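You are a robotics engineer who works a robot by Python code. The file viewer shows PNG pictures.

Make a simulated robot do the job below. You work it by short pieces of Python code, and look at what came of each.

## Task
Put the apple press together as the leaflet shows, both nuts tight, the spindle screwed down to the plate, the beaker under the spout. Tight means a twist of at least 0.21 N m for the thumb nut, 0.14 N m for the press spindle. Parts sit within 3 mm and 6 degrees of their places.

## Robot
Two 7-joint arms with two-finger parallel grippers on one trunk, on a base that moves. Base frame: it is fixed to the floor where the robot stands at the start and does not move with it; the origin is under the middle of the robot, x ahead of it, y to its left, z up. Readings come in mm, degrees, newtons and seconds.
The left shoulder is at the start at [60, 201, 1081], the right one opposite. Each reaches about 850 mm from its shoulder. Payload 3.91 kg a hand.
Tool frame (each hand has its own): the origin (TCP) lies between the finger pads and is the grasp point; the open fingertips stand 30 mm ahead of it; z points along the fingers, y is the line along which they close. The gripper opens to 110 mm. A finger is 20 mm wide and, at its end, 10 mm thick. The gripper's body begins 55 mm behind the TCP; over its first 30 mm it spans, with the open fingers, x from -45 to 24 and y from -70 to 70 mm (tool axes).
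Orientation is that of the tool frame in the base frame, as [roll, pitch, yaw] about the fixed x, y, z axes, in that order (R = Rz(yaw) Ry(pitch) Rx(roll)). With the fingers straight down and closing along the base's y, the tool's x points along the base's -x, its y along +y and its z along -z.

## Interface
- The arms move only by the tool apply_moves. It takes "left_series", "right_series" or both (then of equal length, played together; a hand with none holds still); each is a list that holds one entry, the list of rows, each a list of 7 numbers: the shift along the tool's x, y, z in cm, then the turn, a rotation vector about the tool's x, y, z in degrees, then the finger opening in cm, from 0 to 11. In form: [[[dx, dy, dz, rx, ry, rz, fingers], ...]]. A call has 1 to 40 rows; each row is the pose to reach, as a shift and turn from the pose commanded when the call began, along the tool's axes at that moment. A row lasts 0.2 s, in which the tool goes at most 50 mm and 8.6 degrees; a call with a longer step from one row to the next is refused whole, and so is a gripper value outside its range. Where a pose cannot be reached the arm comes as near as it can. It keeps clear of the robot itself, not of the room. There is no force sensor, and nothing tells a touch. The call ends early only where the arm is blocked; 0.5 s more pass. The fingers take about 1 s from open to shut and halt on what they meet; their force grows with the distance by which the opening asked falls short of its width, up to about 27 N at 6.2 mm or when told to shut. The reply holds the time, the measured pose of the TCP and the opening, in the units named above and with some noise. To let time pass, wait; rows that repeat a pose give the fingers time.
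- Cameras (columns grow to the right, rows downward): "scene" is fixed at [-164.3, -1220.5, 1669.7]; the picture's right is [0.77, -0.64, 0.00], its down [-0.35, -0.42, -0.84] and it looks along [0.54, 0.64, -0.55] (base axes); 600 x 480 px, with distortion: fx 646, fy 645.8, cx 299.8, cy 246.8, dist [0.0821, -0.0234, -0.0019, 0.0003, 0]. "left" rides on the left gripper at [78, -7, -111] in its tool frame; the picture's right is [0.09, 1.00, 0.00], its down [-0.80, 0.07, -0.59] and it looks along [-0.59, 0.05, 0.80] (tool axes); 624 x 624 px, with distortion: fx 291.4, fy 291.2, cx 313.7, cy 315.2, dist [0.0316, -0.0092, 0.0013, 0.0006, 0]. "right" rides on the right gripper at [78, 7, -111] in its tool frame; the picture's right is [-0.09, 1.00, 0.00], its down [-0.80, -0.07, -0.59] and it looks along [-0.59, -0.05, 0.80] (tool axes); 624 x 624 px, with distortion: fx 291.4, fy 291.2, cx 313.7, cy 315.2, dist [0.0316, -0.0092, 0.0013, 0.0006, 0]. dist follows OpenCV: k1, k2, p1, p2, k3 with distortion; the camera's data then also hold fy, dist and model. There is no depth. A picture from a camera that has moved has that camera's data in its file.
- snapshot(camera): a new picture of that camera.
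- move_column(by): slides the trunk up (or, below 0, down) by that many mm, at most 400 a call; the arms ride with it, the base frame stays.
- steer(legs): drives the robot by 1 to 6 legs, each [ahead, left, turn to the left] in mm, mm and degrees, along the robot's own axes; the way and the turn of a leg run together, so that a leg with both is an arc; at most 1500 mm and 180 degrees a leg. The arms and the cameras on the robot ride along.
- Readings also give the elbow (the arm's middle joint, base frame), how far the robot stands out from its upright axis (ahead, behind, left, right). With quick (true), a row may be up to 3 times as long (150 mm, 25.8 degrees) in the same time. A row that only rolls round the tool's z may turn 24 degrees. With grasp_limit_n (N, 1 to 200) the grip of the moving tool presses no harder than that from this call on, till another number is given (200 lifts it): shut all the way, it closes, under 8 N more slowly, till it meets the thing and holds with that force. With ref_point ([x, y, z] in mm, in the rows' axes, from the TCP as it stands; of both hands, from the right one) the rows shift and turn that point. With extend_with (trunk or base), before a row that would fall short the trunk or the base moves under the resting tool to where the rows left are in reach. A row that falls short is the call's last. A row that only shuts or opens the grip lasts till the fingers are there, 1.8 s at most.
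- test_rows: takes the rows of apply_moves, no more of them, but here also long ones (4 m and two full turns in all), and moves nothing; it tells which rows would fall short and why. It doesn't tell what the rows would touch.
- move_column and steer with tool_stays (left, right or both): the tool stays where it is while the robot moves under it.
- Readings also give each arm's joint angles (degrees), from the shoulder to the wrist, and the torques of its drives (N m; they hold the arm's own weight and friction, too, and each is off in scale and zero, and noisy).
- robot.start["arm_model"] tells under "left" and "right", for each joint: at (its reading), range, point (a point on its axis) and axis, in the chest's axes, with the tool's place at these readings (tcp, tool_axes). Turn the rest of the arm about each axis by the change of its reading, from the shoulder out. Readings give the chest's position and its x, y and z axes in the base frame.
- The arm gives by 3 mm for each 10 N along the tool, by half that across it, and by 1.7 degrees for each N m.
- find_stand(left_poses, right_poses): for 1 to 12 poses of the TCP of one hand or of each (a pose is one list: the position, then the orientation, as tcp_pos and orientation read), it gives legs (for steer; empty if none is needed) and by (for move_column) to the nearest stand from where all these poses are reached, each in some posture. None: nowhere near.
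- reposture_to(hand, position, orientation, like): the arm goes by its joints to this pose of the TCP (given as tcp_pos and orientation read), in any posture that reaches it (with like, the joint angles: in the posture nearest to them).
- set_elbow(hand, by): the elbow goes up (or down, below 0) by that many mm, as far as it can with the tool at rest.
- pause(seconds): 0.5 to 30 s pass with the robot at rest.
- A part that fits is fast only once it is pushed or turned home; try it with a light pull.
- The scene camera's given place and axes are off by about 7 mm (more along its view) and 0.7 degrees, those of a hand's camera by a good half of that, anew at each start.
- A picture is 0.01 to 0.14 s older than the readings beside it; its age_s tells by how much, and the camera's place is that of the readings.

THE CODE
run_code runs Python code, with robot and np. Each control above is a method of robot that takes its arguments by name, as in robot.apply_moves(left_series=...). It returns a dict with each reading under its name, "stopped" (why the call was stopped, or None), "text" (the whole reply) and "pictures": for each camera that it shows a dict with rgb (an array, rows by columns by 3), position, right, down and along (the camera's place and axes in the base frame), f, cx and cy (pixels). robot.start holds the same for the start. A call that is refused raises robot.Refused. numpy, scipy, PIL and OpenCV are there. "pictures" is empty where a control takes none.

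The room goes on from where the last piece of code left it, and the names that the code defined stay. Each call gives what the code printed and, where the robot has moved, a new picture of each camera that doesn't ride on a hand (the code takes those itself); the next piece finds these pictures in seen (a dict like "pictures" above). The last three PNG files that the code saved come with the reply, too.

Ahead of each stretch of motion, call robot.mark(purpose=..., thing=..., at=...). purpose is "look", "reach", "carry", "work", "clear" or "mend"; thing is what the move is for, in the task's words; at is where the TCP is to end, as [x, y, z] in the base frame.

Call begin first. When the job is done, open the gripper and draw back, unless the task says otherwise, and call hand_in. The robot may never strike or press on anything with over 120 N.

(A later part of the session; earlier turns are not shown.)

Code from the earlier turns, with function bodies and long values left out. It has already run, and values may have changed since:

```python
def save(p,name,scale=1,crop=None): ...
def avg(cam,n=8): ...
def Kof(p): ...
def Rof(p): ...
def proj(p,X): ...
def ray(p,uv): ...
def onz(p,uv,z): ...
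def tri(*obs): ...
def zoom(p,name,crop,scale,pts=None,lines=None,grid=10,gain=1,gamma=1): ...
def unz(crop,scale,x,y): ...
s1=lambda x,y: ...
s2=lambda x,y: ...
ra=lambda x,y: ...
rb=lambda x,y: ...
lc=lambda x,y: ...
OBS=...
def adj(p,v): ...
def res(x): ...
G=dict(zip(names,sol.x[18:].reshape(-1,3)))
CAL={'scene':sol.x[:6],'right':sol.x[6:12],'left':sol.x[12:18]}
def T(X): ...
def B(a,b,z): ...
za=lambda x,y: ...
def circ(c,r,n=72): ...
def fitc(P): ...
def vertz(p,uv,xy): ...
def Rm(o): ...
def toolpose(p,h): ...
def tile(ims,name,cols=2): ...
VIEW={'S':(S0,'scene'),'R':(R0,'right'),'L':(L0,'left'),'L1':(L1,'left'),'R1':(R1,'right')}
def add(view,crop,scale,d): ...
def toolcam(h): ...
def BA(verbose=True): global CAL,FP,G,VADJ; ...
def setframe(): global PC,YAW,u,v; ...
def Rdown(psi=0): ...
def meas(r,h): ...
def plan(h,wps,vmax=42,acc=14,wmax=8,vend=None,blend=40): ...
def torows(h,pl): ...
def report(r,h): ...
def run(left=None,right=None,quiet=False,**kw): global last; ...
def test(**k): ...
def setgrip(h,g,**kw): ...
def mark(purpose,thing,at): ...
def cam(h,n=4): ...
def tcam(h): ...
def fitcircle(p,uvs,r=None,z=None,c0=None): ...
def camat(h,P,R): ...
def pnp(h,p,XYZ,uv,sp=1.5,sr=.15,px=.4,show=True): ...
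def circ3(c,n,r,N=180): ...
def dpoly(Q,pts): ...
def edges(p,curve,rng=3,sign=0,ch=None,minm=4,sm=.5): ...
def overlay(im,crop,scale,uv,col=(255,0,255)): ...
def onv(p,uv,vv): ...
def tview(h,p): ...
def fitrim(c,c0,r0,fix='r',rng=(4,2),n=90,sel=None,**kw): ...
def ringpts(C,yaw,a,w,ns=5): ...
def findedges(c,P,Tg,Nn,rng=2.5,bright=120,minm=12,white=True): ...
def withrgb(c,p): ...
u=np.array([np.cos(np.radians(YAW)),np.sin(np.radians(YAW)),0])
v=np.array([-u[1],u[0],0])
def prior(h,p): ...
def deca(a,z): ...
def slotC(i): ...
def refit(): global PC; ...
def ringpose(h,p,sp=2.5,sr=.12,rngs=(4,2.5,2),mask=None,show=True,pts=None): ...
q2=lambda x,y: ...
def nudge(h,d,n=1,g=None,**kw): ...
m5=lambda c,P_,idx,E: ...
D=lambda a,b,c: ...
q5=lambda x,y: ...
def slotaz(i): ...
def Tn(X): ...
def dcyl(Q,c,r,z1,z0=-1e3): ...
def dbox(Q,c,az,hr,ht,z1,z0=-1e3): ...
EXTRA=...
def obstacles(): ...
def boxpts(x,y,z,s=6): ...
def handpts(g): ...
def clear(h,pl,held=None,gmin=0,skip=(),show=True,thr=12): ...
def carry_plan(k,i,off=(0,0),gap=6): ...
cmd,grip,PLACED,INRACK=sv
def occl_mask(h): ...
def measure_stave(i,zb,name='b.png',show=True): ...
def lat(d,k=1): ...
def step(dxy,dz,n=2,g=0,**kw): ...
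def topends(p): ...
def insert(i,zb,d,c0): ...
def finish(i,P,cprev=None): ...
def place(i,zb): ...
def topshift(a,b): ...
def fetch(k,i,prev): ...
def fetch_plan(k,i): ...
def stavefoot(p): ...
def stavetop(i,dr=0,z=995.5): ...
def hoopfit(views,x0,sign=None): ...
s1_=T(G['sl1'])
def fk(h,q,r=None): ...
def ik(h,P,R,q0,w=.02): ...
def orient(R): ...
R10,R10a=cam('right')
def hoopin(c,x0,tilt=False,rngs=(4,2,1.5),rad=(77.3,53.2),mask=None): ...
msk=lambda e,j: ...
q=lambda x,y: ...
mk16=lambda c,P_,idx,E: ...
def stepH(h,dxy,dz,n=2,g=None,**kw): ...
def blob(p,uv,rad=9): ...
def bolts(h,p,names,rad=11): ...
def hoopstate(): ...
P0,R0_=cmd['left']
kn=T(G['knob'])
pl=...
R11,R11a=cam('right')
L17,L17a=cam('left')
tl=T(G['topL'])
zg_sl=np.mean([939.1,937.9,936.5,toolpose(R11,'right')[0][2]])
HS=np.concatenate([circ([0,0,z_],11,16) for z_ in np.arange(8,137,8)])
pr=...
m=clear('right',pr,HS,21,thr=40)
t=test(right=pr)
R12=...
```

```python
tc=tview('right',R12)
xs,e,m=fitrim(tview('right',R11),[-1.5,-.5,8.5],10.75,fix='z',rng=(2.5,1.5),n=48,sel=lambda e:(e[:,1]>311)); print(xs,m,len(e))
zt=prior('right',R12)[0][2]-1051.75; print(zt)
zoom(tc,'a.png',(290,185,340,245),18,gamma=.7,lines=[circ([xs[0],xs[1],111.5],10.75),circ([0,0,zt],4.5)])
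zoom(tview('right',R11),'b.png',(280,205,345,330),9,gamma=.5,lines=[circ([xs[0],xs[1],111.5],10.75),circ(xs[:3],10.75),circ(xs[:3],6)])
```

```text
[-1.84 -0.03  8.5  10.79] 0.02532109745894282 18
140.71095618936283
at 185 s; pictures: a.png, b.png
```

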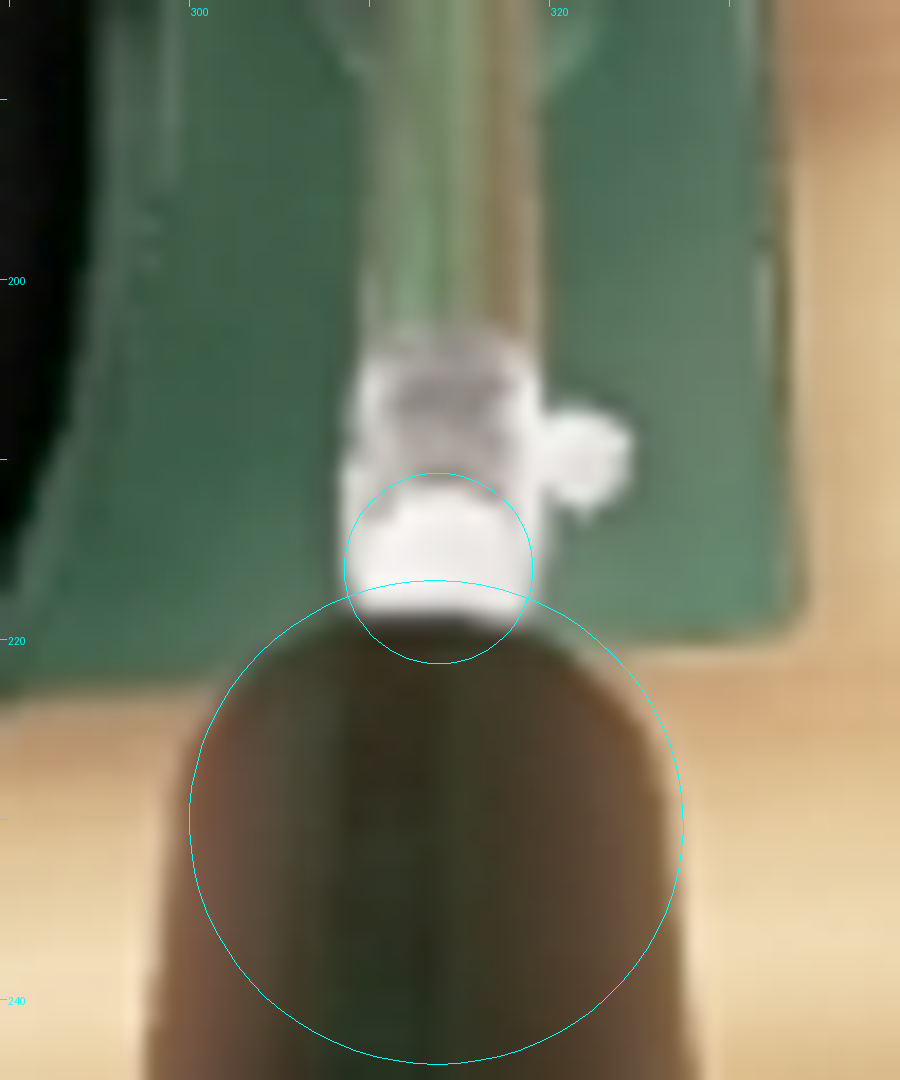

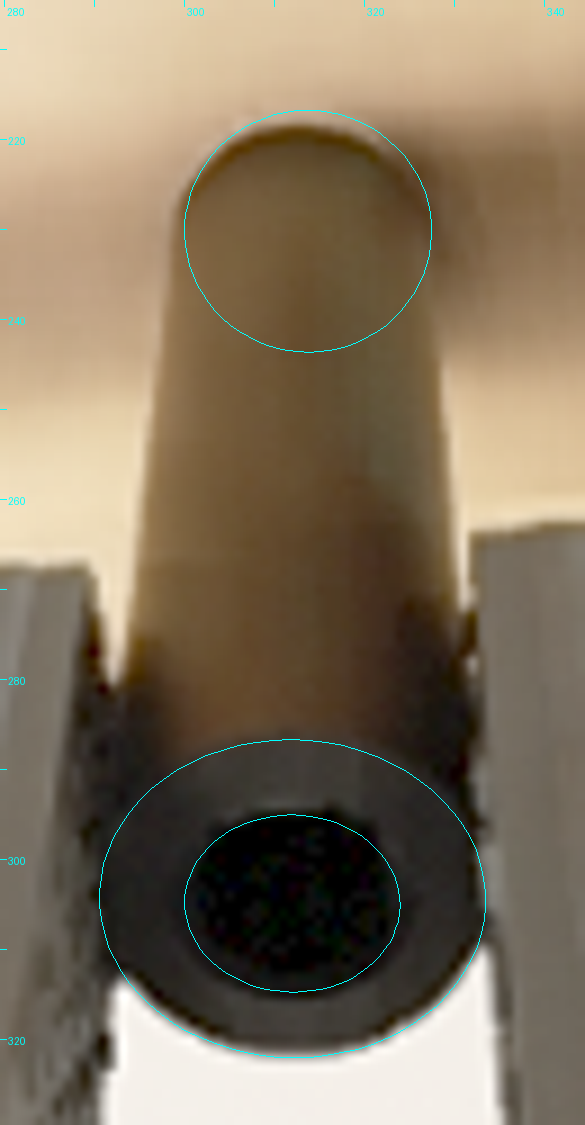

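```python
X,e=tri((R10a,unz((0,0),2.2,747,346)),(R11a,unz((200,150),4,606,181)),(VADJ['R1'],unz((220,100),5,916,764)),(VADJ['S'],s2(575,323))); print('block top',T(X),e)
ZSL=zg_sl-X[2]; print(ZSL)
q=lambda x,y:unz((290,185),18,x,y)
near=onz(tcam('right'),q(425,613),ZSL); SLB=near-[10.8,0,0]; SLB[1]=onz(tcam('right'),q(424,800),ZSL)[1]; print('sleeve foot in tool',SLB)
rod=onz(tcam('right'),q(445,570),zt); print('rod in tool',rod)
def boltpose(h,p,names,**k):
    b=bolts(h,p,names,rad=k.pop('rad',8)); return pnp(h,p,[a for a,_ in b],[uv for _,uv in b],**k)
P,R,c=boltpose('right',R12,['boltFL'],sp=1.0,sr=.06,px=.2)
RODL=P+R@rod; print(T(RODL)); d=RODL-(P+R@SLB); print(d@u,d@v,d[2])
n_=np.linalg.norm(d[:2]); r=stepH('right',lat(d,(n_-.5)/n_),d[2]+4,3)
R13,R13a=cam('right'); P,R,c=boltpose('right',R13,['boltFL'],sp=1.0,sr=.06,px=.2); d=RODL-(P+R@SLB); print(d@u,d@v,d[2])
zoom(c,'a.png',(285,150,345,245),10,gamma=.7,lines=[circ(RODL,5),circ(RODL*[1,1,0]+[0,0,912.8],12),circ(RODL*[1,1,0]+[0,0,1023],5)])
```

```text
block top [  36.47 -209.44  826.45] [array([0. , 1.4]), array([-0.2, -1. ]), array([-0.2, -0.5]), array([-0.2, -0.3])]
111.61559195554901
sleeve foot in tool [ -3.27  -0.44 111.62]
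rod in tool [ -0.04   0.31 140.71]
pnp [  -0.16  115.06 1192.43] minus cmd [-1.07  0.28 -0.57] rot [-0.09  0.34  0.11] rms px 0.03602129321615803
[  -0.95  115.13 1051.72]
-3.400994561591519 0.6942002870125932 -29.07689028021514
rows 3 clock 186.4
right T=[  -3.49  115.83 1167.7 ] psi=0.0 err=[-1.49  0.46 -0.22] rot=[0.  0.3 0. ] grip=20.7 q=[-35.6, 48.4, 20.8, 54.2, -27.7, 95.9, 52.6] tq=[-5.65, -22.77, 2.55, -5.4, 0.07, -0.06, 0.02]
pnp [  -4.35  115.58 1168.12] minus cmd [-2.35  0.21  0.19] rot [-0.05  0.26  0.06] rms px 0.037406925026479486
0.6414763037524264 0.08608894864733616 -4.770596061791366
at 186 s; pictures: scene, a.png
```

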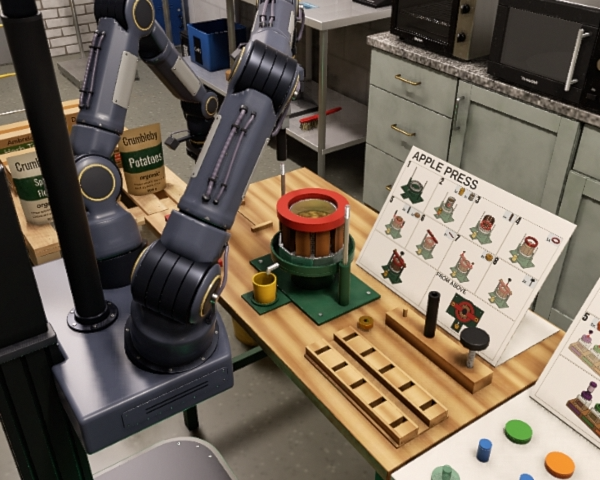

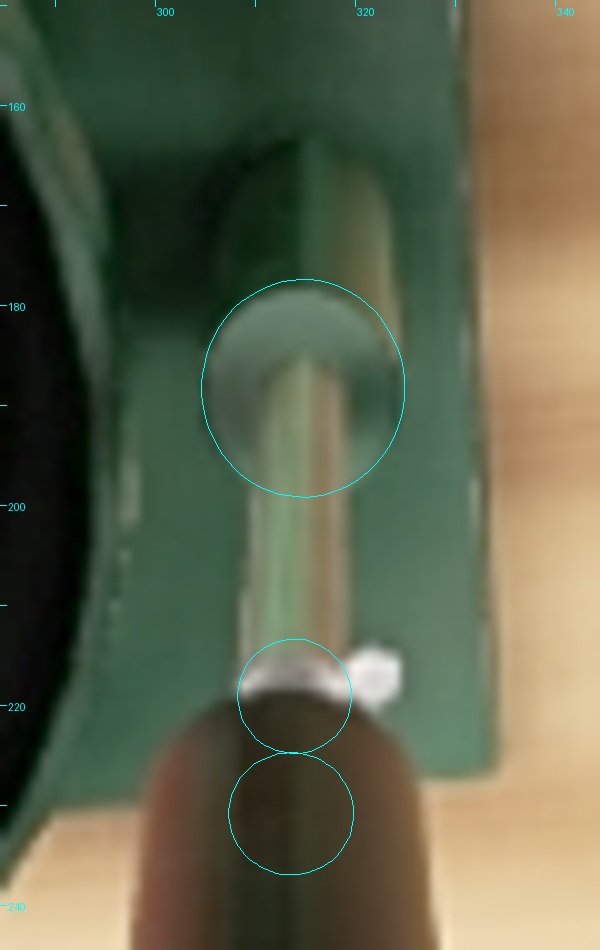

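```python
def sleevetop(p):
    xs,e,m=fitrim(tview('right',p),[-1.8,0,8.5],10.8,fix='rz',rng=(6,2),n=48,sel=lambda e:(e[:,1]>313)&(e[:,0]>297)&(e[:,0]<328)); return xs[:3]
print(sleevetop(R13))
r=stepH('right',.5*u,-13,4)
R14,R14a=cam('right'); P,R,c=boltpose('right',R14,['boltFL'],sp=1.0,sr=.06,px=.2); d=RODL-(P+R@SLB); print(d@u,d@v,d[2]); print(sleevetop(R14))
tile([zoom(R13,None,(280,160,345,330),5,gamma=.7),zoom(R14,None,(280,160,345,330),5,gamma=.7)],'a.png')
```

```text
[-1.91 -0.02  8.5 ]
rows 4 clock 187.6
right T=[  -0.34  114.68 1154.5 ] psi=0.3 err=[ 1.16 -0.69 -0.42] rot=[-0.1 -0.   0.3] grip=20.7 q=[-35.0, 48.4, 20.5, 56.6, -27.8, 93.4, 52.9] tq=[-5.62, -22.66, 3.04, -5.17, 0.38, 0.25, 0.02]
pnp [  -2.59  116.46 1154.8 ] minus cmd [-1.08  1.09 -0.13] rot [-0.12  0.05  0.23] rms px 0.05199448900466297
-1.5419092131941294 -0.6763177455344094 8.536792031923142
[-1.92 -0.02  8.5 ]
at 188 s; pictures: scene, a.png
```

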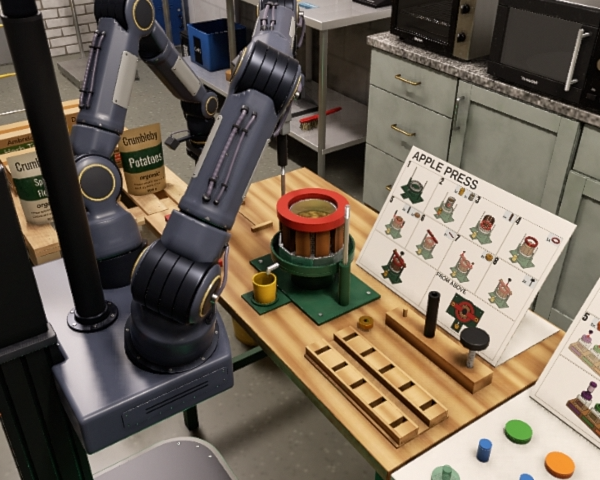

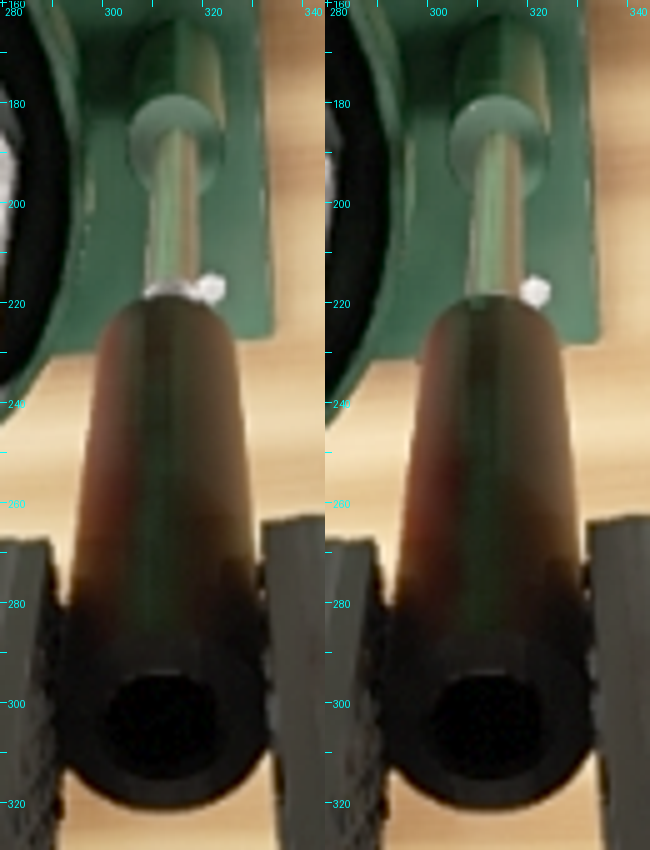

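```python
t=T(cmd['right'][0])
r=run(right=plan('right',[dict(p=B(t[0]-.2,t[1]-.6,1035),v=22,b=0),dict(p=B(t[0]-.2,t[1]-.6,1023.8),v=7)],acc=8))
Rq,Rqa=cam('right'); print(sleevetop(Rq))
mark("clear","sleeve",B(0,115,1100))
r=setgrip('right',36)
R15,R15a=cam('right'); print(sleevetop(R15))
S5=avg('scene',4); S5a=adj(S5,CAL['scene'])
tile([zoom(Rq,None,(250,180,380,340),4,gamma=.6),zoom(R15,None,(250,180,380,340),4,gamma=.6)],'a.png')
```

```text
rows 9 clock 189.6
right T=[  -1.5   114.25 1024.4 ] psi=0.2 err=[ 0.2  -0.52  0.6 ] rot=[ 0.  -0.1  0.2] grip=20.7 q=[-30.2, 52.5, 18.8, 73.5, -30.7, 73.0, 57.0] tq=[-5.9, -22.08, 3.45, -3.88, 0.42, 0.71, -0.01]
[-1.79 -0.04  8.5 ]
rows 1 clock 190.4
right T=[  -1.97  113.89 1024.  ] psi=0.2 err=[-0.26 -0.88  0.2 ] rot=[-0.1 -0.   0.2] grip=35.9 q=[-30.3, 52.5, 18.8, 73.6, -30.7, 73.1, 57.0] tq=[-6.22, -22.12, 2.89, -5.43, 0.04, 0.11, -0.03]
[0.42 0.54 8.5 ]
at 190 s; pictures: scene, a.png
```

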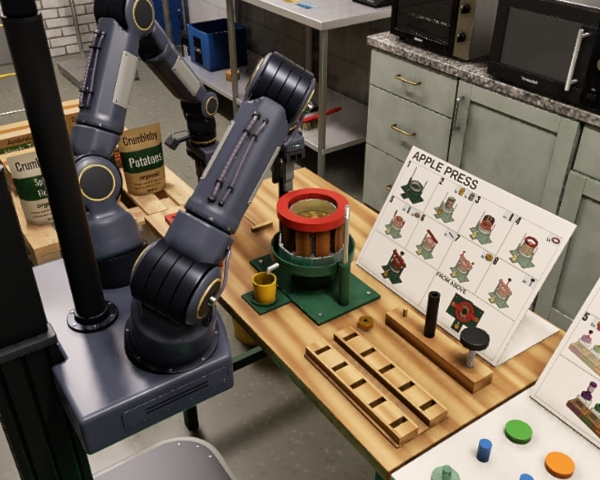

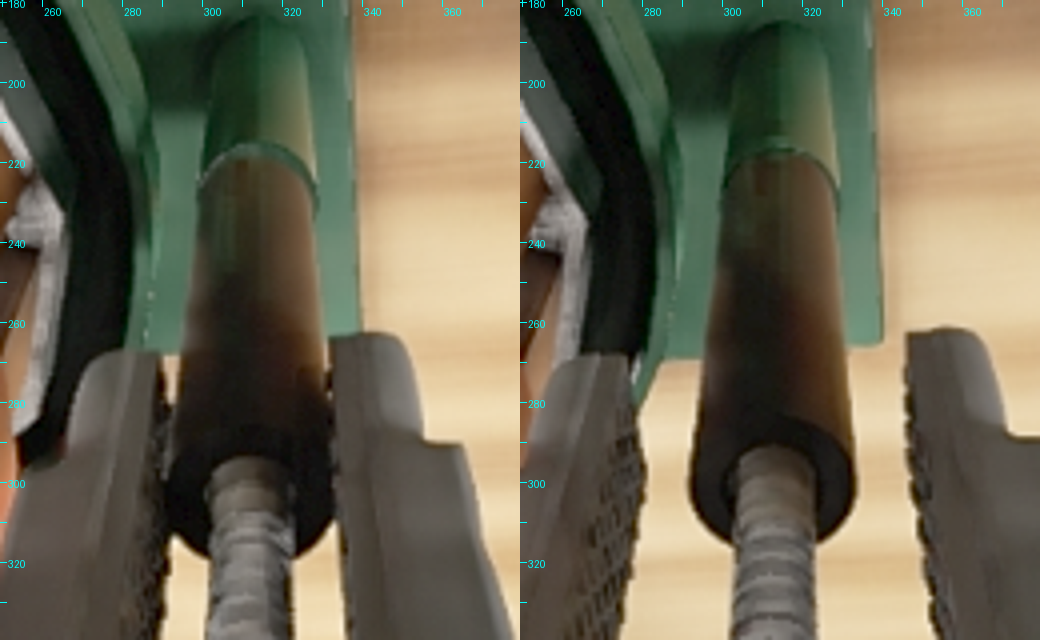

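```python
EXTRA['slL']=lambda Q:dcyl(Q,(-1,115),11,1015)
s2_=T(G['sl2']); t=T(cmd['right'][0])
pr=plan('right',[dict(p=B(t[0],t[1],1098),b=14,g=38),dict(p=B(55,-110,1105),b=80,g=42),dict(p=B(s2_[0],s2_[1],1040),b=55),dict(p=B(s2_[0]+1.5,s2_[1],936),g=40,v=32)],vmax=46)
print(len(pr)); m=clear('right',pr,thr=30); t=test(right=pr); assert m>4 and 'every row' in t['text']
mark("reach","sleeve",B(s2_[0],s2_[1],936))
r=run(right=pr); z1=r['right_tcp_pos'][2]; r=setgrip('right',0); assert 19<r['right_grip_width']<23
Rq,Rqa=cam('right'); zg_sl=np.mean([z1,r['right_tcp_pos'][2],936,toolpose(Rq,'right')[0][2]]); ZSL=zg_sl-826.45; print(ZSL,sleevetop(Rq))
del EXTRA['sl2']; tr=T(G['topR']); t=T(cmd['right'][0])
HS=np.concatenate([circ([0,0,z_],11,16) for z_ in np.linspace(8,ZSL,14)])
pr=plan('right',[dict(p=B(t[0],t[1],1040),b=60),dict(p=B(20,-175,1195),b=40),dict(p=B(tr[0],tr[1],1195),b=9),dict(p=B(tr[0],tr[1],1183),v=10)],vmax=46)
print(len(pr)); m=clear('right',pr,HS,21,thr=40); t=test(right=pr); assert m>4 and 'every row' in t['text']
mark("carry","sleeve",B(tr[0],tr[1],1024))
r=run(right=pr)
R16,R16a=cam('right'); zt=prior('right',R16)[0][2]-1051.75; print(zt)
tile([zoom(R16a,None,(200,80,500,380),3,grid=20,gamma=.8,pts=[G[k] for k in ('topR','postR','boltFR','boltBR','nutR')]),zoom(tview('right',R16),None,(290,185,340,245),15,gamma=.7,lines=[circ([0,0,ZSL],10.8),circ([0,0,zt],5)])],'a.png')
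```

```text
17
clearance {'postL': (10.5, 2), 'slot7': (16.5, 0), 'slot8': (16.4, 0), 'sl2': (9.9, 16), 'hoop': (8.8, 0), 'slL': (6.8, 0)}
every row is in reach
rows 17 clock 195.2
right T=[  62.1 -309.2  934.4] psi=-0.1 err=[ 0.56  0.92 -1.6 ] rot=[ 0.1  0.2 -0.1] grip=40.5 q=[18.7, 38.3, 12.1, 85.7, -32.6, 57.8, 8.4] tq=[-6.48, -21.62, 3.03, -4.77, -0.02, 0.14, 0.02]
rows 1 clock 196.0
right T=[  61.71 -309.35  934.6 ] psi=-0.1 err=[ 0.17  0.78 -1.4 ] rot=[ 0.   0.2 -0.1] grip=20.8 q=[18.6, 38.3, 12.0, 85.7, -32.7, 57.9, 8.5] tq=[-7.06, -19.98, 2.96, -4.19, 0.15, 0.02, 0.01]
108.69930989487352 [-1.16 -0.26  8.5 ]
12
clearance {'postR': (23.0, 11)}
every row is in reach
rows 12 clock 198.9
right T=[  -0.99 -114.62 1183.2 ] psi=-0.1 err=[0.68 0.81 0.2 ] rot=[ 0.1  0.2 -0.1] grip=20.8 q=[-8.9, 23.2, 22.7, 77.4, -25.7, 91.9, 32.2] tq=[-4.64, -16.69, 2.63, -5.43, 0.09, -0.04, -0.02]
131.8667656940595
at 199 s; pictures: scene, a.png
```

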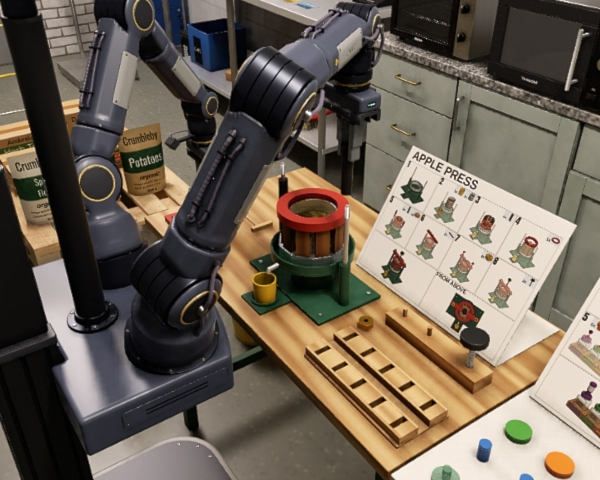

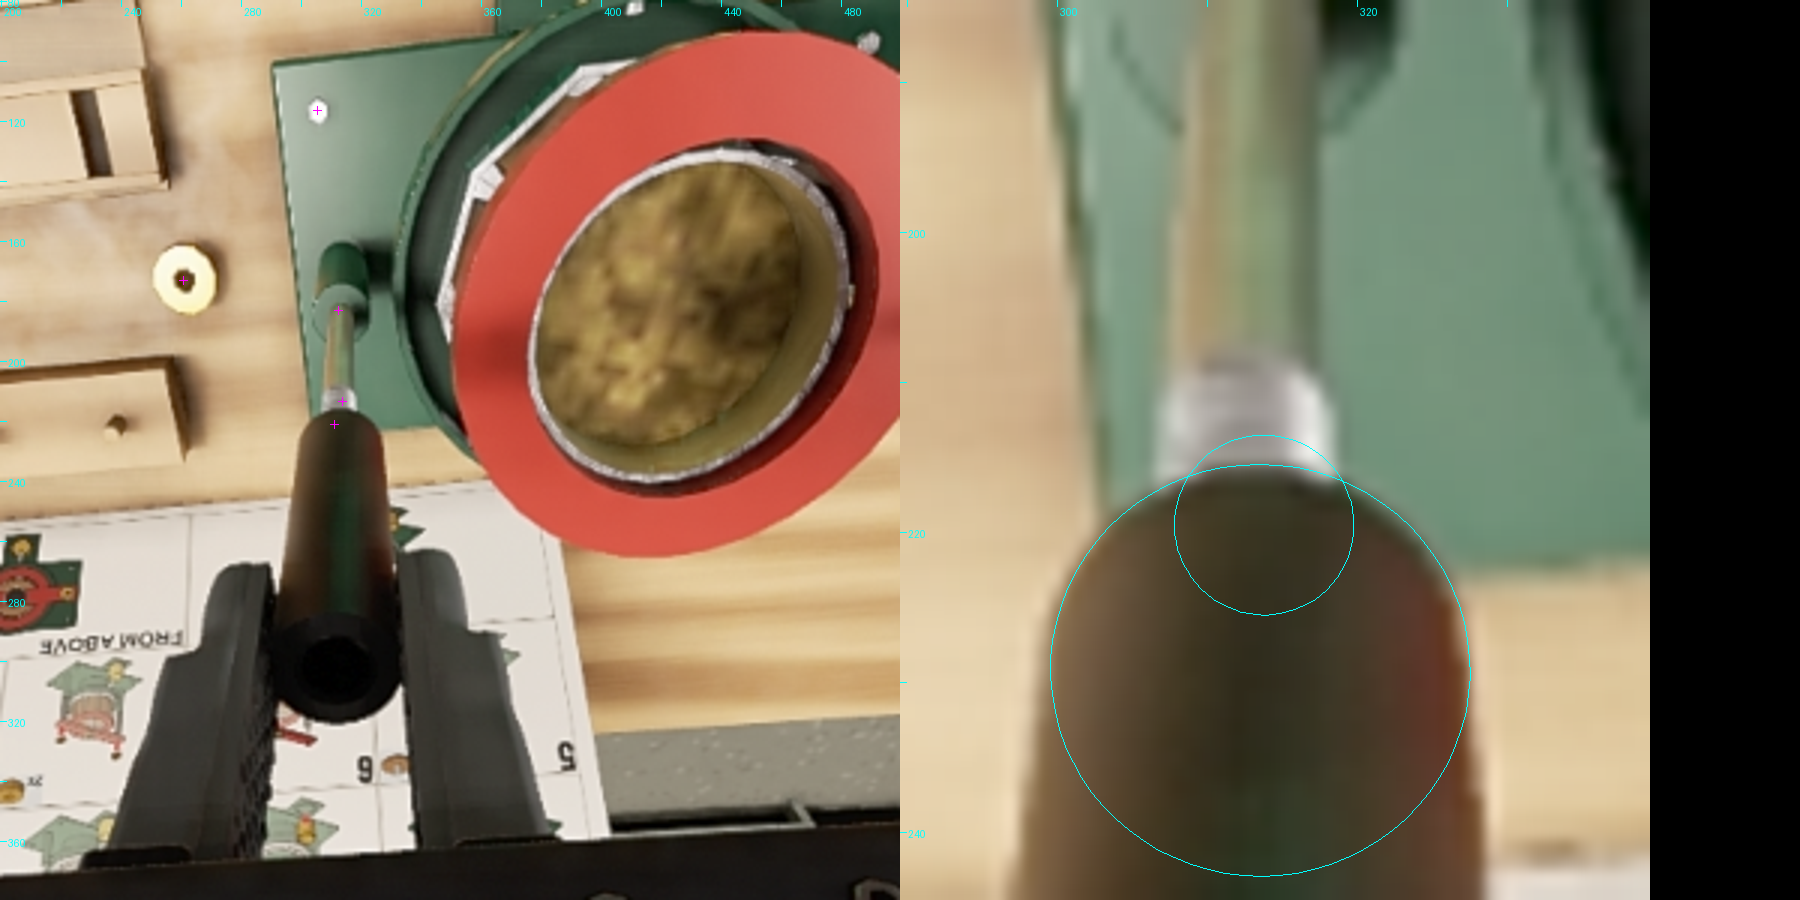

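```python
t_=tcam('right'); ref=onz(t_,unz((290,185),18,445,328),140.7+28.7)-rod*[1,1,0]; print('thread near edge minus rod centre (left post)',ref)
q=lambda x,y:unz((290,185),15,x-900,y)
rod2=onz(t_,q(1247,357),zt+28.7)-ref*[1,1,0]; rod2[2]=zt; SLB=onz(t_,q(1258,468),ZSL)-[10.8,0,0]; print(rod2,SLB)
P,R,c=boltpose('right',R16,['boltFR'],sp=1.0,sr=.06,px=.2)
RODR=P+R@rod2; print(T(RODR)); d=RODR-(P+R@SLB); print(d@u,d@v,d[2])
n_=np.linalg.norm(d[:2]); r=stepH('right',lat(d,max(.5,(n_-.7)/n_)),d[2]+4,3)
R17,R17a=cam('right'); P,R,c=boltpose('right',R17,['boltFR'],sp=1.0,sr=.06,px=.2); d=RODR-(P+R@SLB); print(d@u,d@v,d[2])
if np.linalg.norm(d[:2])<1.8:
    r=stepH('right',lat(d,.5),-13,4)
    R18,R18a=cam('right'); P,R,c=boltpose('right',R18,['boltFR'],sp=1.0,sr=.06,px=.2); d=RODR-(P+R@SLB); print(d@u,d@v,d[2]); print(sleevetop(R17),sleevetop(R18))
    tile([zoom(R17,None,(280,160,345,330),5,gamma=.7),zoom(R18,None,(280,160,345,330),5,gamma=.7)],'a.png')
```

```text
thread near edge minus rod centre (left post) [  3.18   0.08 169.4 ]
[ -2.36  -1.29 131.87] [ -0.21   0.85 108.7 ]
pnp [  -2.65 -113.67 1183.56] minus cmd [-0.99  1.76  0.56] rot [ 0.16  0.24 -0.13] rms px 0.039011310892069495
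[  -0.85 -114.61 1051.68]
2.0513010675033083 -2.083389162961113 -23.182062962784585
rows 3 clock 199.9
right T=[  -0.34 -115.86 1164.1 ] psi=-0.1 err=[-0.24  1.16  0.28] rot=[ 0.1  0.2 -0.1] grip=20.8 q=[-7.9, 23.2, 22.2, 80.6, -25.8, 88.4, 32.2] tq=[-4.77, -16.47, 2.99, -5.57, 0.11, -0.02, 0.01]
pnp [  -1.93 -115.93 1164.11] minus cmd [-1.83  1.09  0.29] rot [ 0.12  0.24 -0.1 ] rms px 0.03691322443842022
1.3301905028233167 0.2490253218884038 -3.733986913014405
rows 4 clock 201.2
right T=[   0.88 -116.93 1151.2 ] psi=-0.1 err=[ 0.32 -0.04  0.38] rot=[ 0.3 -0.  -0.1] grip=20.8 q=[-7.3, 23.4, 21.9, 82.5, -26.0, 85.9, 32.3] tq=[-4.21, -16.46, 2.73, -4.95, 0.08, 0.49, -0.03]
pnp [  -0.19 -115.89 1151.31] minus cmd [-0.75  1.01  0.49] rot [ 0.29  0.   -0.14] rms px 0.021752200708477838
-0.8661436769751186 -0.11624932563882467 9.065204284860329
[-1.11 -0.25  8.5 ] [-1.07 -0.25  8.5 ]
at 201 s; pictures: scene, a.png
```

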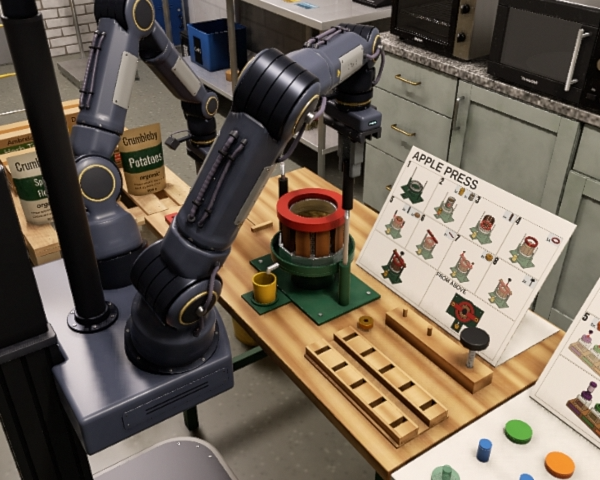

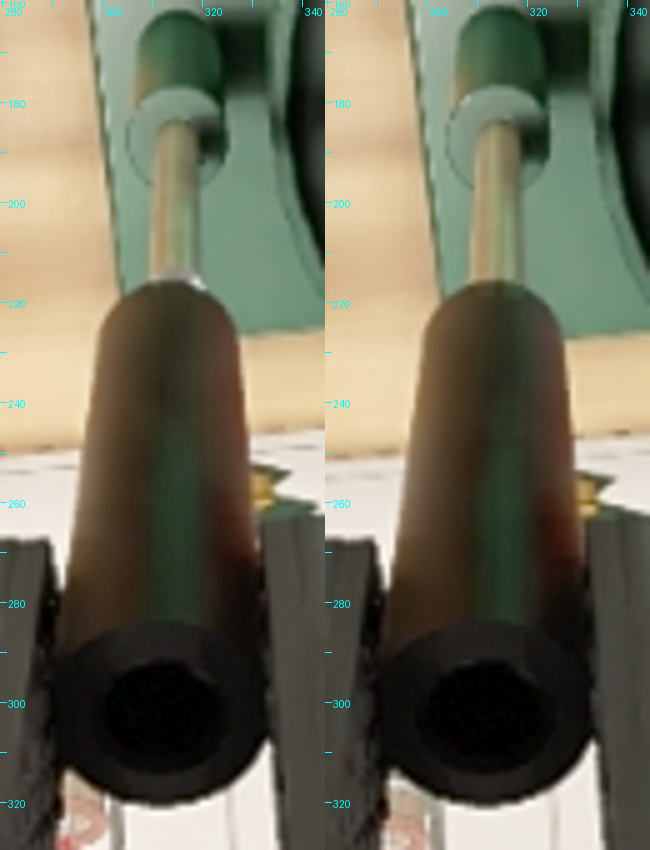

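```python
t=T(cmd['right'][0])
r=run(right=plan('right',[dict(p=B(t[0]-1.2,t[1]+.5,t[2]-15),v=12,b=0),dict(p=B(t[0]-1.4,t[1]+.7,1032),v=22,b=0),dict(p=B(t[0]-1.4,t[1]+.7,1020.0),v=7)],acc=8))
Rq,Rqa=cam('right'); print(sleevetop(Rq))
mark("clear","sleeve",B(0,-115,1100))
r=setgrip('right',36)
R19,R19a=cam('right'); print(sleevetop(R19))
tile([zoom(Rq,None,(250,180,380,340),4,gamma=.6),zoom(R19,None,(250,180,380,340),4,gamma=.6)],'a.png')
VIEW['R16']=(R16,'right'); add('R16',(200,80),3,{'nutR':(185,280)}); OBS['boltFR']['R16']=tuple(blob(R16,proj(R16a,G['boltFR'])[0],8))
# plate in the left hand's frame
c=tview('left',L17); P,R=toolpose(L17,'left'); 
xk,e,m=fitrim(c,R.T@(G['knob']-P),10.5,fix='z',rng=(4,2),n=48); print('knob',xk,m)
xp,e2,m=fitrim(c,[xk[0],xk[1],xk[2]+31],46,fix='z',rng=(6,2),n=90,sel=lambda e:e[:,1]<258); print('plate',xp,m)
crop=(225,145,395,315); overlay(zoom(c,None,crop,5,lines=[circ(xk[:3],xk[3]),circ(xp[:3],xp[3]),circ([xk[0],xk[1],xp[2]],xk[3])]),crop,5,e2).save('b.png')
```

```text
rows 10 clock 203.5
right T=[   1.19 -116.09 1022.1 ] psi=0.0 err=[2.03 0.1  2.1 ] rot=[-0.  -0.2  0. ] grip=20.8 q=[-4.4, 29.8, 17.7, 97.4, -30.6, 64.7, 36.1] tq=[-6.06, -15.89, 3.02, -2.34, 0.86, 1.37, 0.04]
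[-1.22 -0.35  8.5 ]
rows 1 clock 204.6
right T=[  -0.22 -115.14 1020.6 ] psi=-0.1 err=[0.62 1.05 0.6 ] rot=[-0.  -0.1 -0.1] grip=36.1 q=[-4.4, 29.7, 17.6, 97.8, -30.6, 64.4, 36.3] tq=[-5.71, -16.58, 3.06, -4.99, 0.06, 0.14, -0.01]
[-0.66 -0.09  8.5 ]
knob [-0.55 -2.14 62.55 10.93] 0.27601272104554714
plate [-0.58 -2.06 93.55 46.3 ] 0.12261465492383347
at 205 s; pictures: scene, a.png, b.png
```

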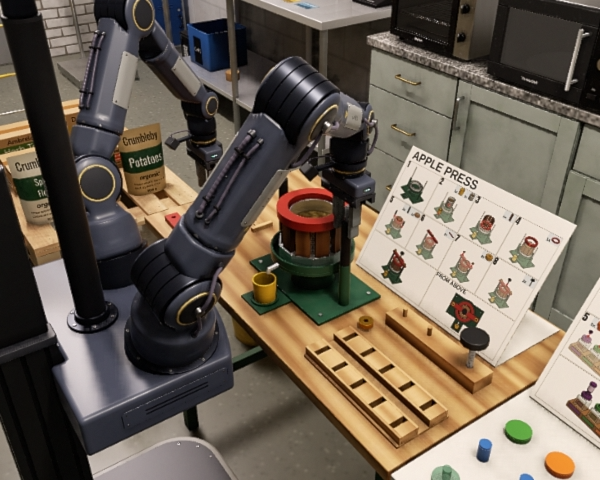

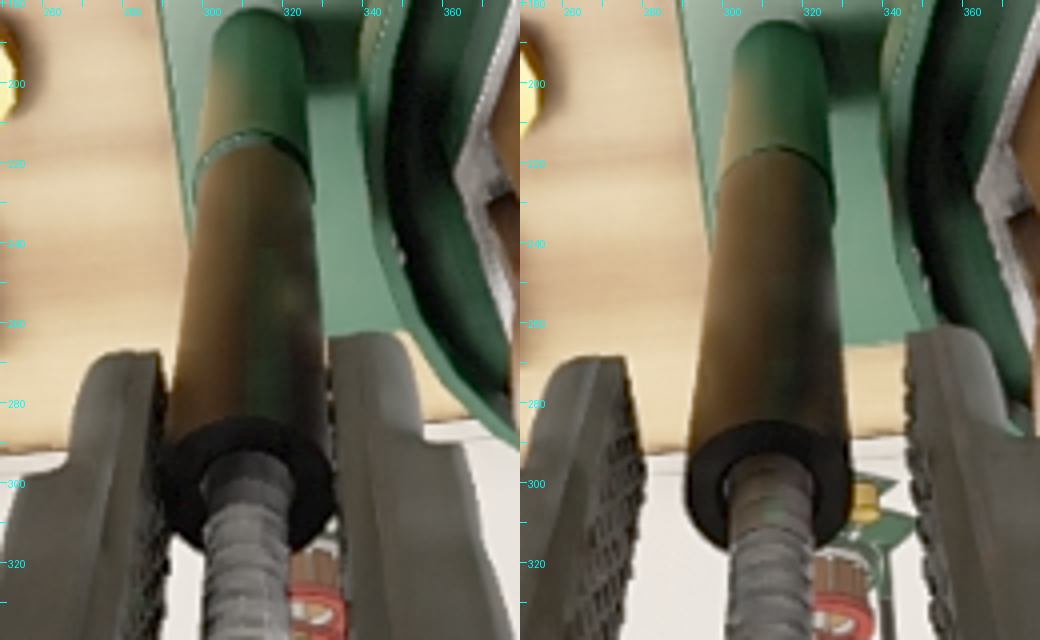

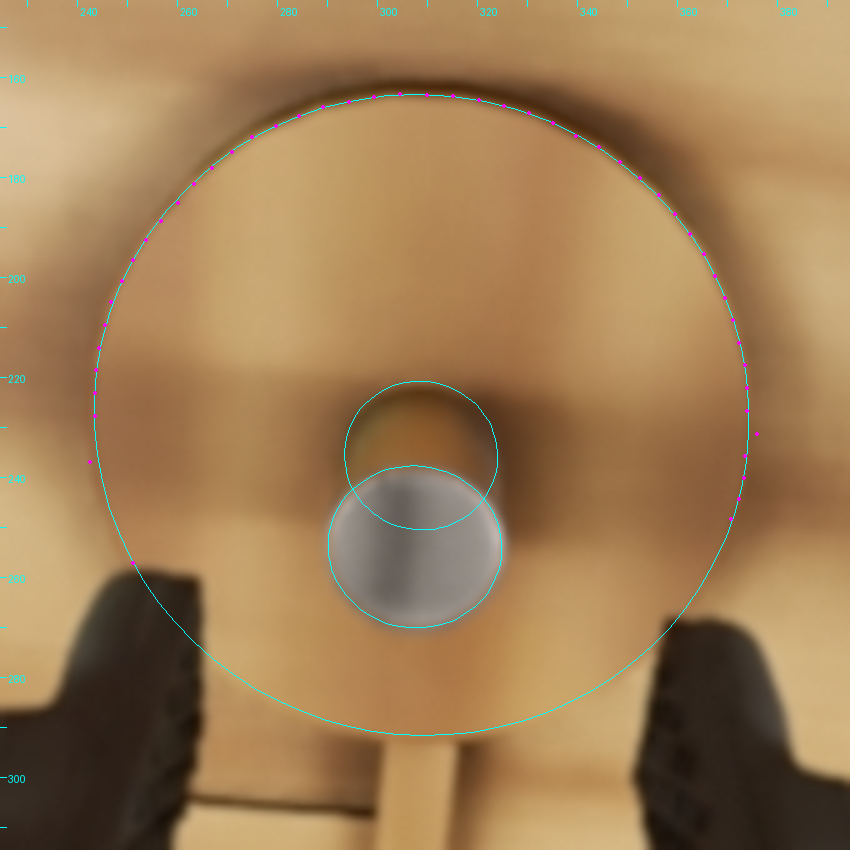

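```python
EXTRA['slR']=lambda Q:dcyl(Q,(-1,-115),11,1015)
nr=T(G['nutR']); t=T(cmd['right'][0])
pr=plan('right',[dict(p=B(t[0],t[1],1096),b=12,g=38,R=Rdown(8)),dict(p=B(-2,-215,1075),R=Rdown(55),b=45,g=42),dict(p=B(nr[0]+1,nr[1]-12,975),R=Rdown(90),b=30,g=46),dict(p=B(nr[0]+1,nr[1]-2,880),v=32)],vmax=44,wmax=12)
m=clear('right',pr,thr=30); t=T(cmd['left'][0])
pl=plan('left',[dict(p=B(t[0]+.5,t[1]-2.1,850),g=38)],vmax=24)
print(len(pr),len(pl)); pl=[(cmd['left'][0],cmd['left'][1],grip['left'])]*(len(pr)-len(pl))+pl
t=test(left=pl,right=pr); assert m>4 and 'every row' in t['text']
mark("reach","pressing plate",pl[-1][0])
r=run(left=pl,right=pr)
r=setgrip('left',0)
R20,R20a=cam('right'); L18,L18a=cam('left')
zoom(R20a,'a.png',(130,100,500,380),3.5,grid=20,gamma=.8,pts=[G[k] for k in ('nutR','boltFR','boltBR')])
zoom(L18a,'b.png',(190,150,430,380),4,grid=20,gamma=.8)
```

```text
clearance {'postR': (8.3, 4), 'slot3': (17.7, 0), 'slot2': (17.7, 0), 'hoop': (10.1, 0), 'slR': (5.9, 0)}
14 4
every row is in reach
Traceback (most recent call last):
  File "code83", line 10, in <module>
    r=run(left=pl,right=pr)
  File "code14", line 48, in run
    r=robot.apply_moves(**{h+'_series':[torows(h,p[a:a+40])] for h,p in pls.items()},**kw)
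Refused: row 4 steps farther than a row can; nothing moved
at 205 s; pictures: scene
```

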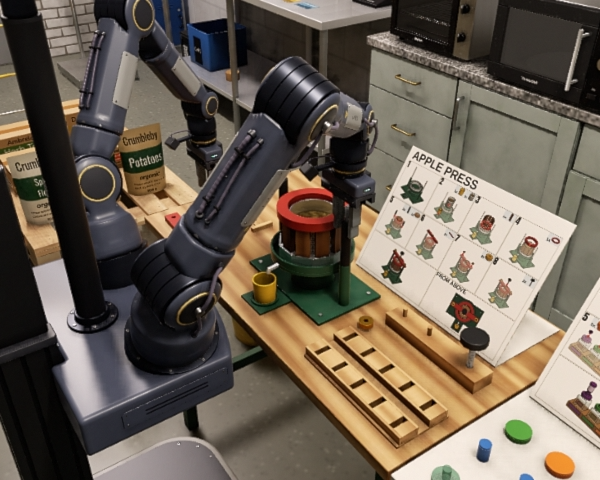

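```python
t=T(cmd['right'][0])
pr=plan('right',[dict(p=B(t[0],t[1],1100),b=12,g=38,R=Rdown(16)),dict(p=B(-2,-215,1085),R=Rdown(52),b=45,g=42),dict(p=B(nr[0]+1,nr[1]-12,975),R=Rdown(90),b=30,g=46),dict(p=B(nr[0]+1,nr[1]-2,880),v=32)],vmax=44,wmax=8.3)
m=clear('right',pr,thr=30); t=T(cmd['left'][0])
pl=plan('left',[dict(p=B(t[0]+.5,t[1]-2.1,850),g=38)],vmax=24)
print(len(pr),len(pl)); pl=[(cmd['left'][0],cmd['left'][1],grip['left'])]*(len(pr)-len(pl))+pl
t=test(left=pl,right=pr); assert m>4 and 'every row' in t['text']
r=run(left=pl,right=pr)
r=setgrip('left',0)
R20,R20a=cam('right'); L18,L18a=cam('left')
zoom(R20a,'a.png',(130,100,500,380),3.5,grid=20,gamma=.8,pts=[G[k] for k in ('nutR','boltFR','boltBR')])
zoom(L18a,'b.png',(190,150,430,380),4,grid=20,gamma=.8)
```

```text
clearance {'postR': (12.4, 0), 'slot3': (17.6, 0), 'slot2': (17.7, 0), 'hoop': (10.1, 0), 'slR': (5.9, 0)}
17 4
every row is in reach
rows 17 clock 208.9
left T=[-49.75 392.8  851.4 ] psi=-0.2 err=[ 1.7 -1.3  1.4] rot=[-0.1 -0.1 -0.2] grip=42.3 q=[7.6, 36.8, -27.0, 106.3, -3.0, 30.1, -25.9] tq=[-4.08, -13.62, 0.44, -2.32, 0.24, -0.11, 0.01]
right T=[  -0.99 -196.23  880.3 ] psi=90.2 err=[0.4  0.05 0.3 ] rot=[-0.   0.2  0.2] grip=45.7 q=[17.5, 41.9, 23.3, 105.2, -50.7, 48.4, -51.1] tq=[-5.77, -20.63, 3.98, -2.97, 0.04, 0.09, 0.0]
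rows 1 clock 209.4
left T=[-49.52 393.43 851.1 ] psi=-0.2 err=[ 1.93 -0.67  1.1 ] rot=[-0.1  0.  -0.2] grip=21.1 q=[7.7, 36.8, -27.0, 106.2, -3.0, 30.2, -26.0] tq=[-4.79, -13.15, -0.05, -2.45, 0.08, -0.08, 0.01]
at 209 s; pictures: scene, a.png, b.png
```

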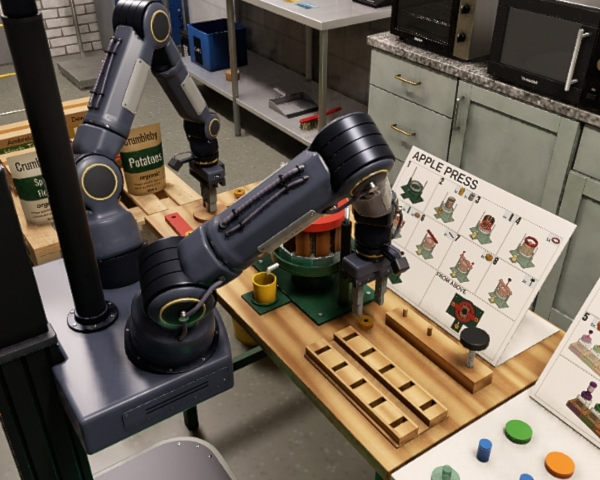

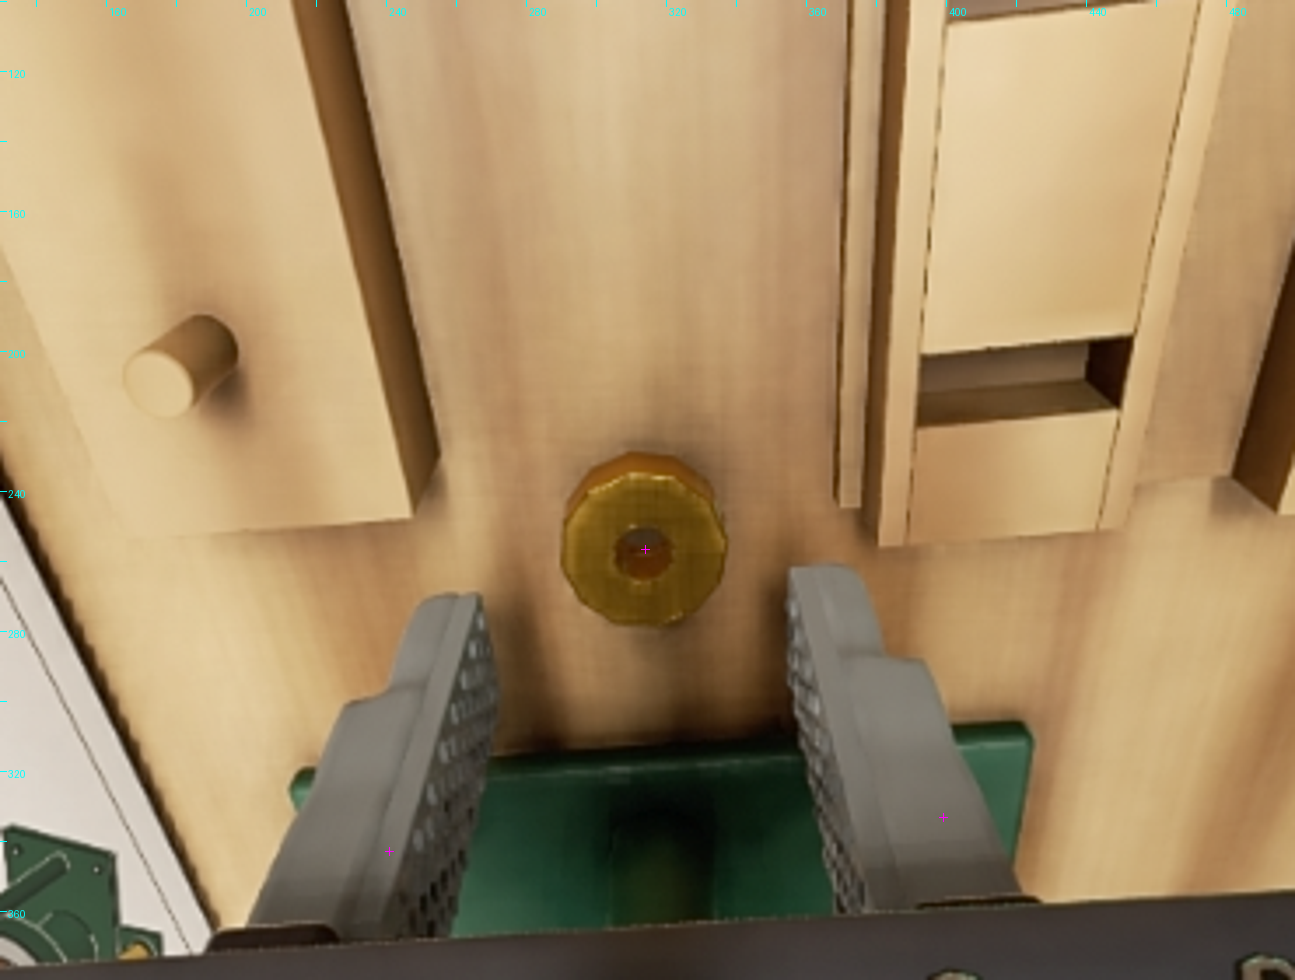

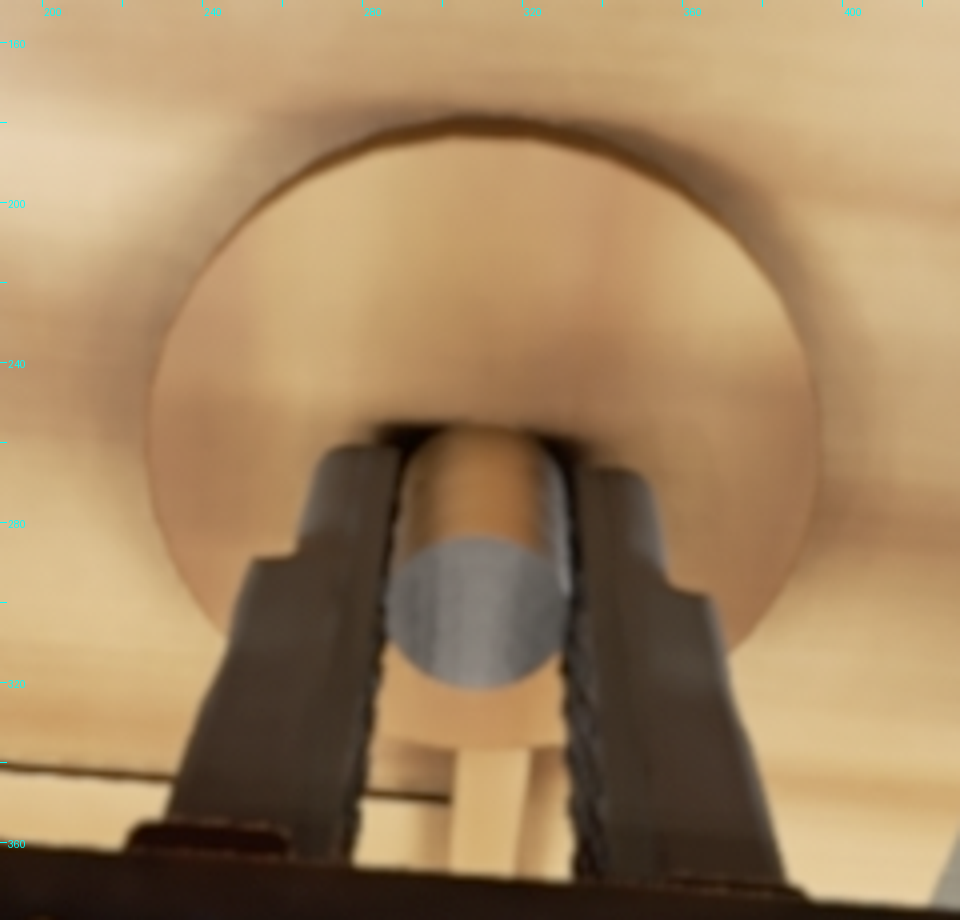

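```python
xp,e,m=fitrim(tview('left',L18),[0,0,38.5],46.3,fix='r',rng=(4,1.5),n=90,sel=lambda e:(e[:,1]<290)); print('plate',xp,m)
P,R,c16r=boltpose('right',R16,['boltFR'],show=False) if False else (None,None,R16a)
pts=[unz((200,80),3,*a) for a in [(803,265),(770,350),(700,420),(620,445),(780,200)]]
print('pulp',[ (T(a[0]),a[2]) for a in [fitcircle(R16a,pts,r=48.5,c0=960)]])
for z_ in (955,960,965): print(z_,np.linalg.norm(Tn(onz(R16a,pts,z_))[:,:2]-[0,-.5],axis=1))
HP=np.r_[np.concatenate([circ([0,0,z_],r_,36) for z_ in(38.5,50) for r_ in (20,35,46.3)])]
t=T(cmd['left'][0])
pl=plan('left',[dict(p=B(t[0],t[1],935),b=50),dict(p=B(-115,150,1068),b=70),dict(p=B(-40,25,1074),b=30),dict(p=B(-1,0.8,1070),b=7),dict(p=B(-1,0.8,1054),v=10)],vmax=42,acc=12)
print(len(pl)); m=clear('left',pl,HP,21,thr=30); t=test(left=pl); assert m>4 and 'every row' in t['text']
mark("carry","pressing plate",B(0,0,1010))
r=run(left=pl)
L19,L19a=cam('left')
zoom(L19a,'a.png',(100,30,530,400),3,grid=20,lines=[circ(B(0,0,997),53.2),circ(B(0,0,997),77.3)],pts=[G[k] for k in G if k[:4] in('bolt','tabL','tabR')])
```

```text
plate [-0.51  0.22 39.12 46.3 ] 0.13413572065149926
pulp [(array([ -3.65,  -5.72, 965.36]), np.float64(1.7616068985723814))]
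955 [49.93 47.01 47.29 49.57 47.93]
960 [47.96 44.46 44.83 47.92 46.87]
965 [46.05 41.92 42.39 46.33 45.89]
17
clearance {'postL': (29.1, 11), 'bag': (16.5, 16), 'slot5': (16.0, 16), 'slot6': (15.5, 16), 'slot7': (14.7, 16), 'slot8': (14.2, 16), 'slot9': (14.1, 16), 'slot4': (16.3, 16), 'slot3': (16.0, 16), 'slot2': (15.5, 16), 'slot1': (14.9, 16), 'slot0': (14.3, 16), 'hoop': (6.5, 16), 'slL': (23.6, 11)}
every row is in reach
rows 17 clock 213.7
left T=[   1.13   -0.68 1054.9 ] psi=-0.2 err=[ 2.13 -1.48  0.9 ] rot=[ 0.   0.1 -0.2] grip=21.1 q=[-44.7, 39.2, -18.0, 84.5, -6.6, 67.7, 32.8] tq=[-5.01, -14.38, 0.75, -5.46, 0.11, -0.09, 0.03]
at 214 s; pictures: scene, a.png
```

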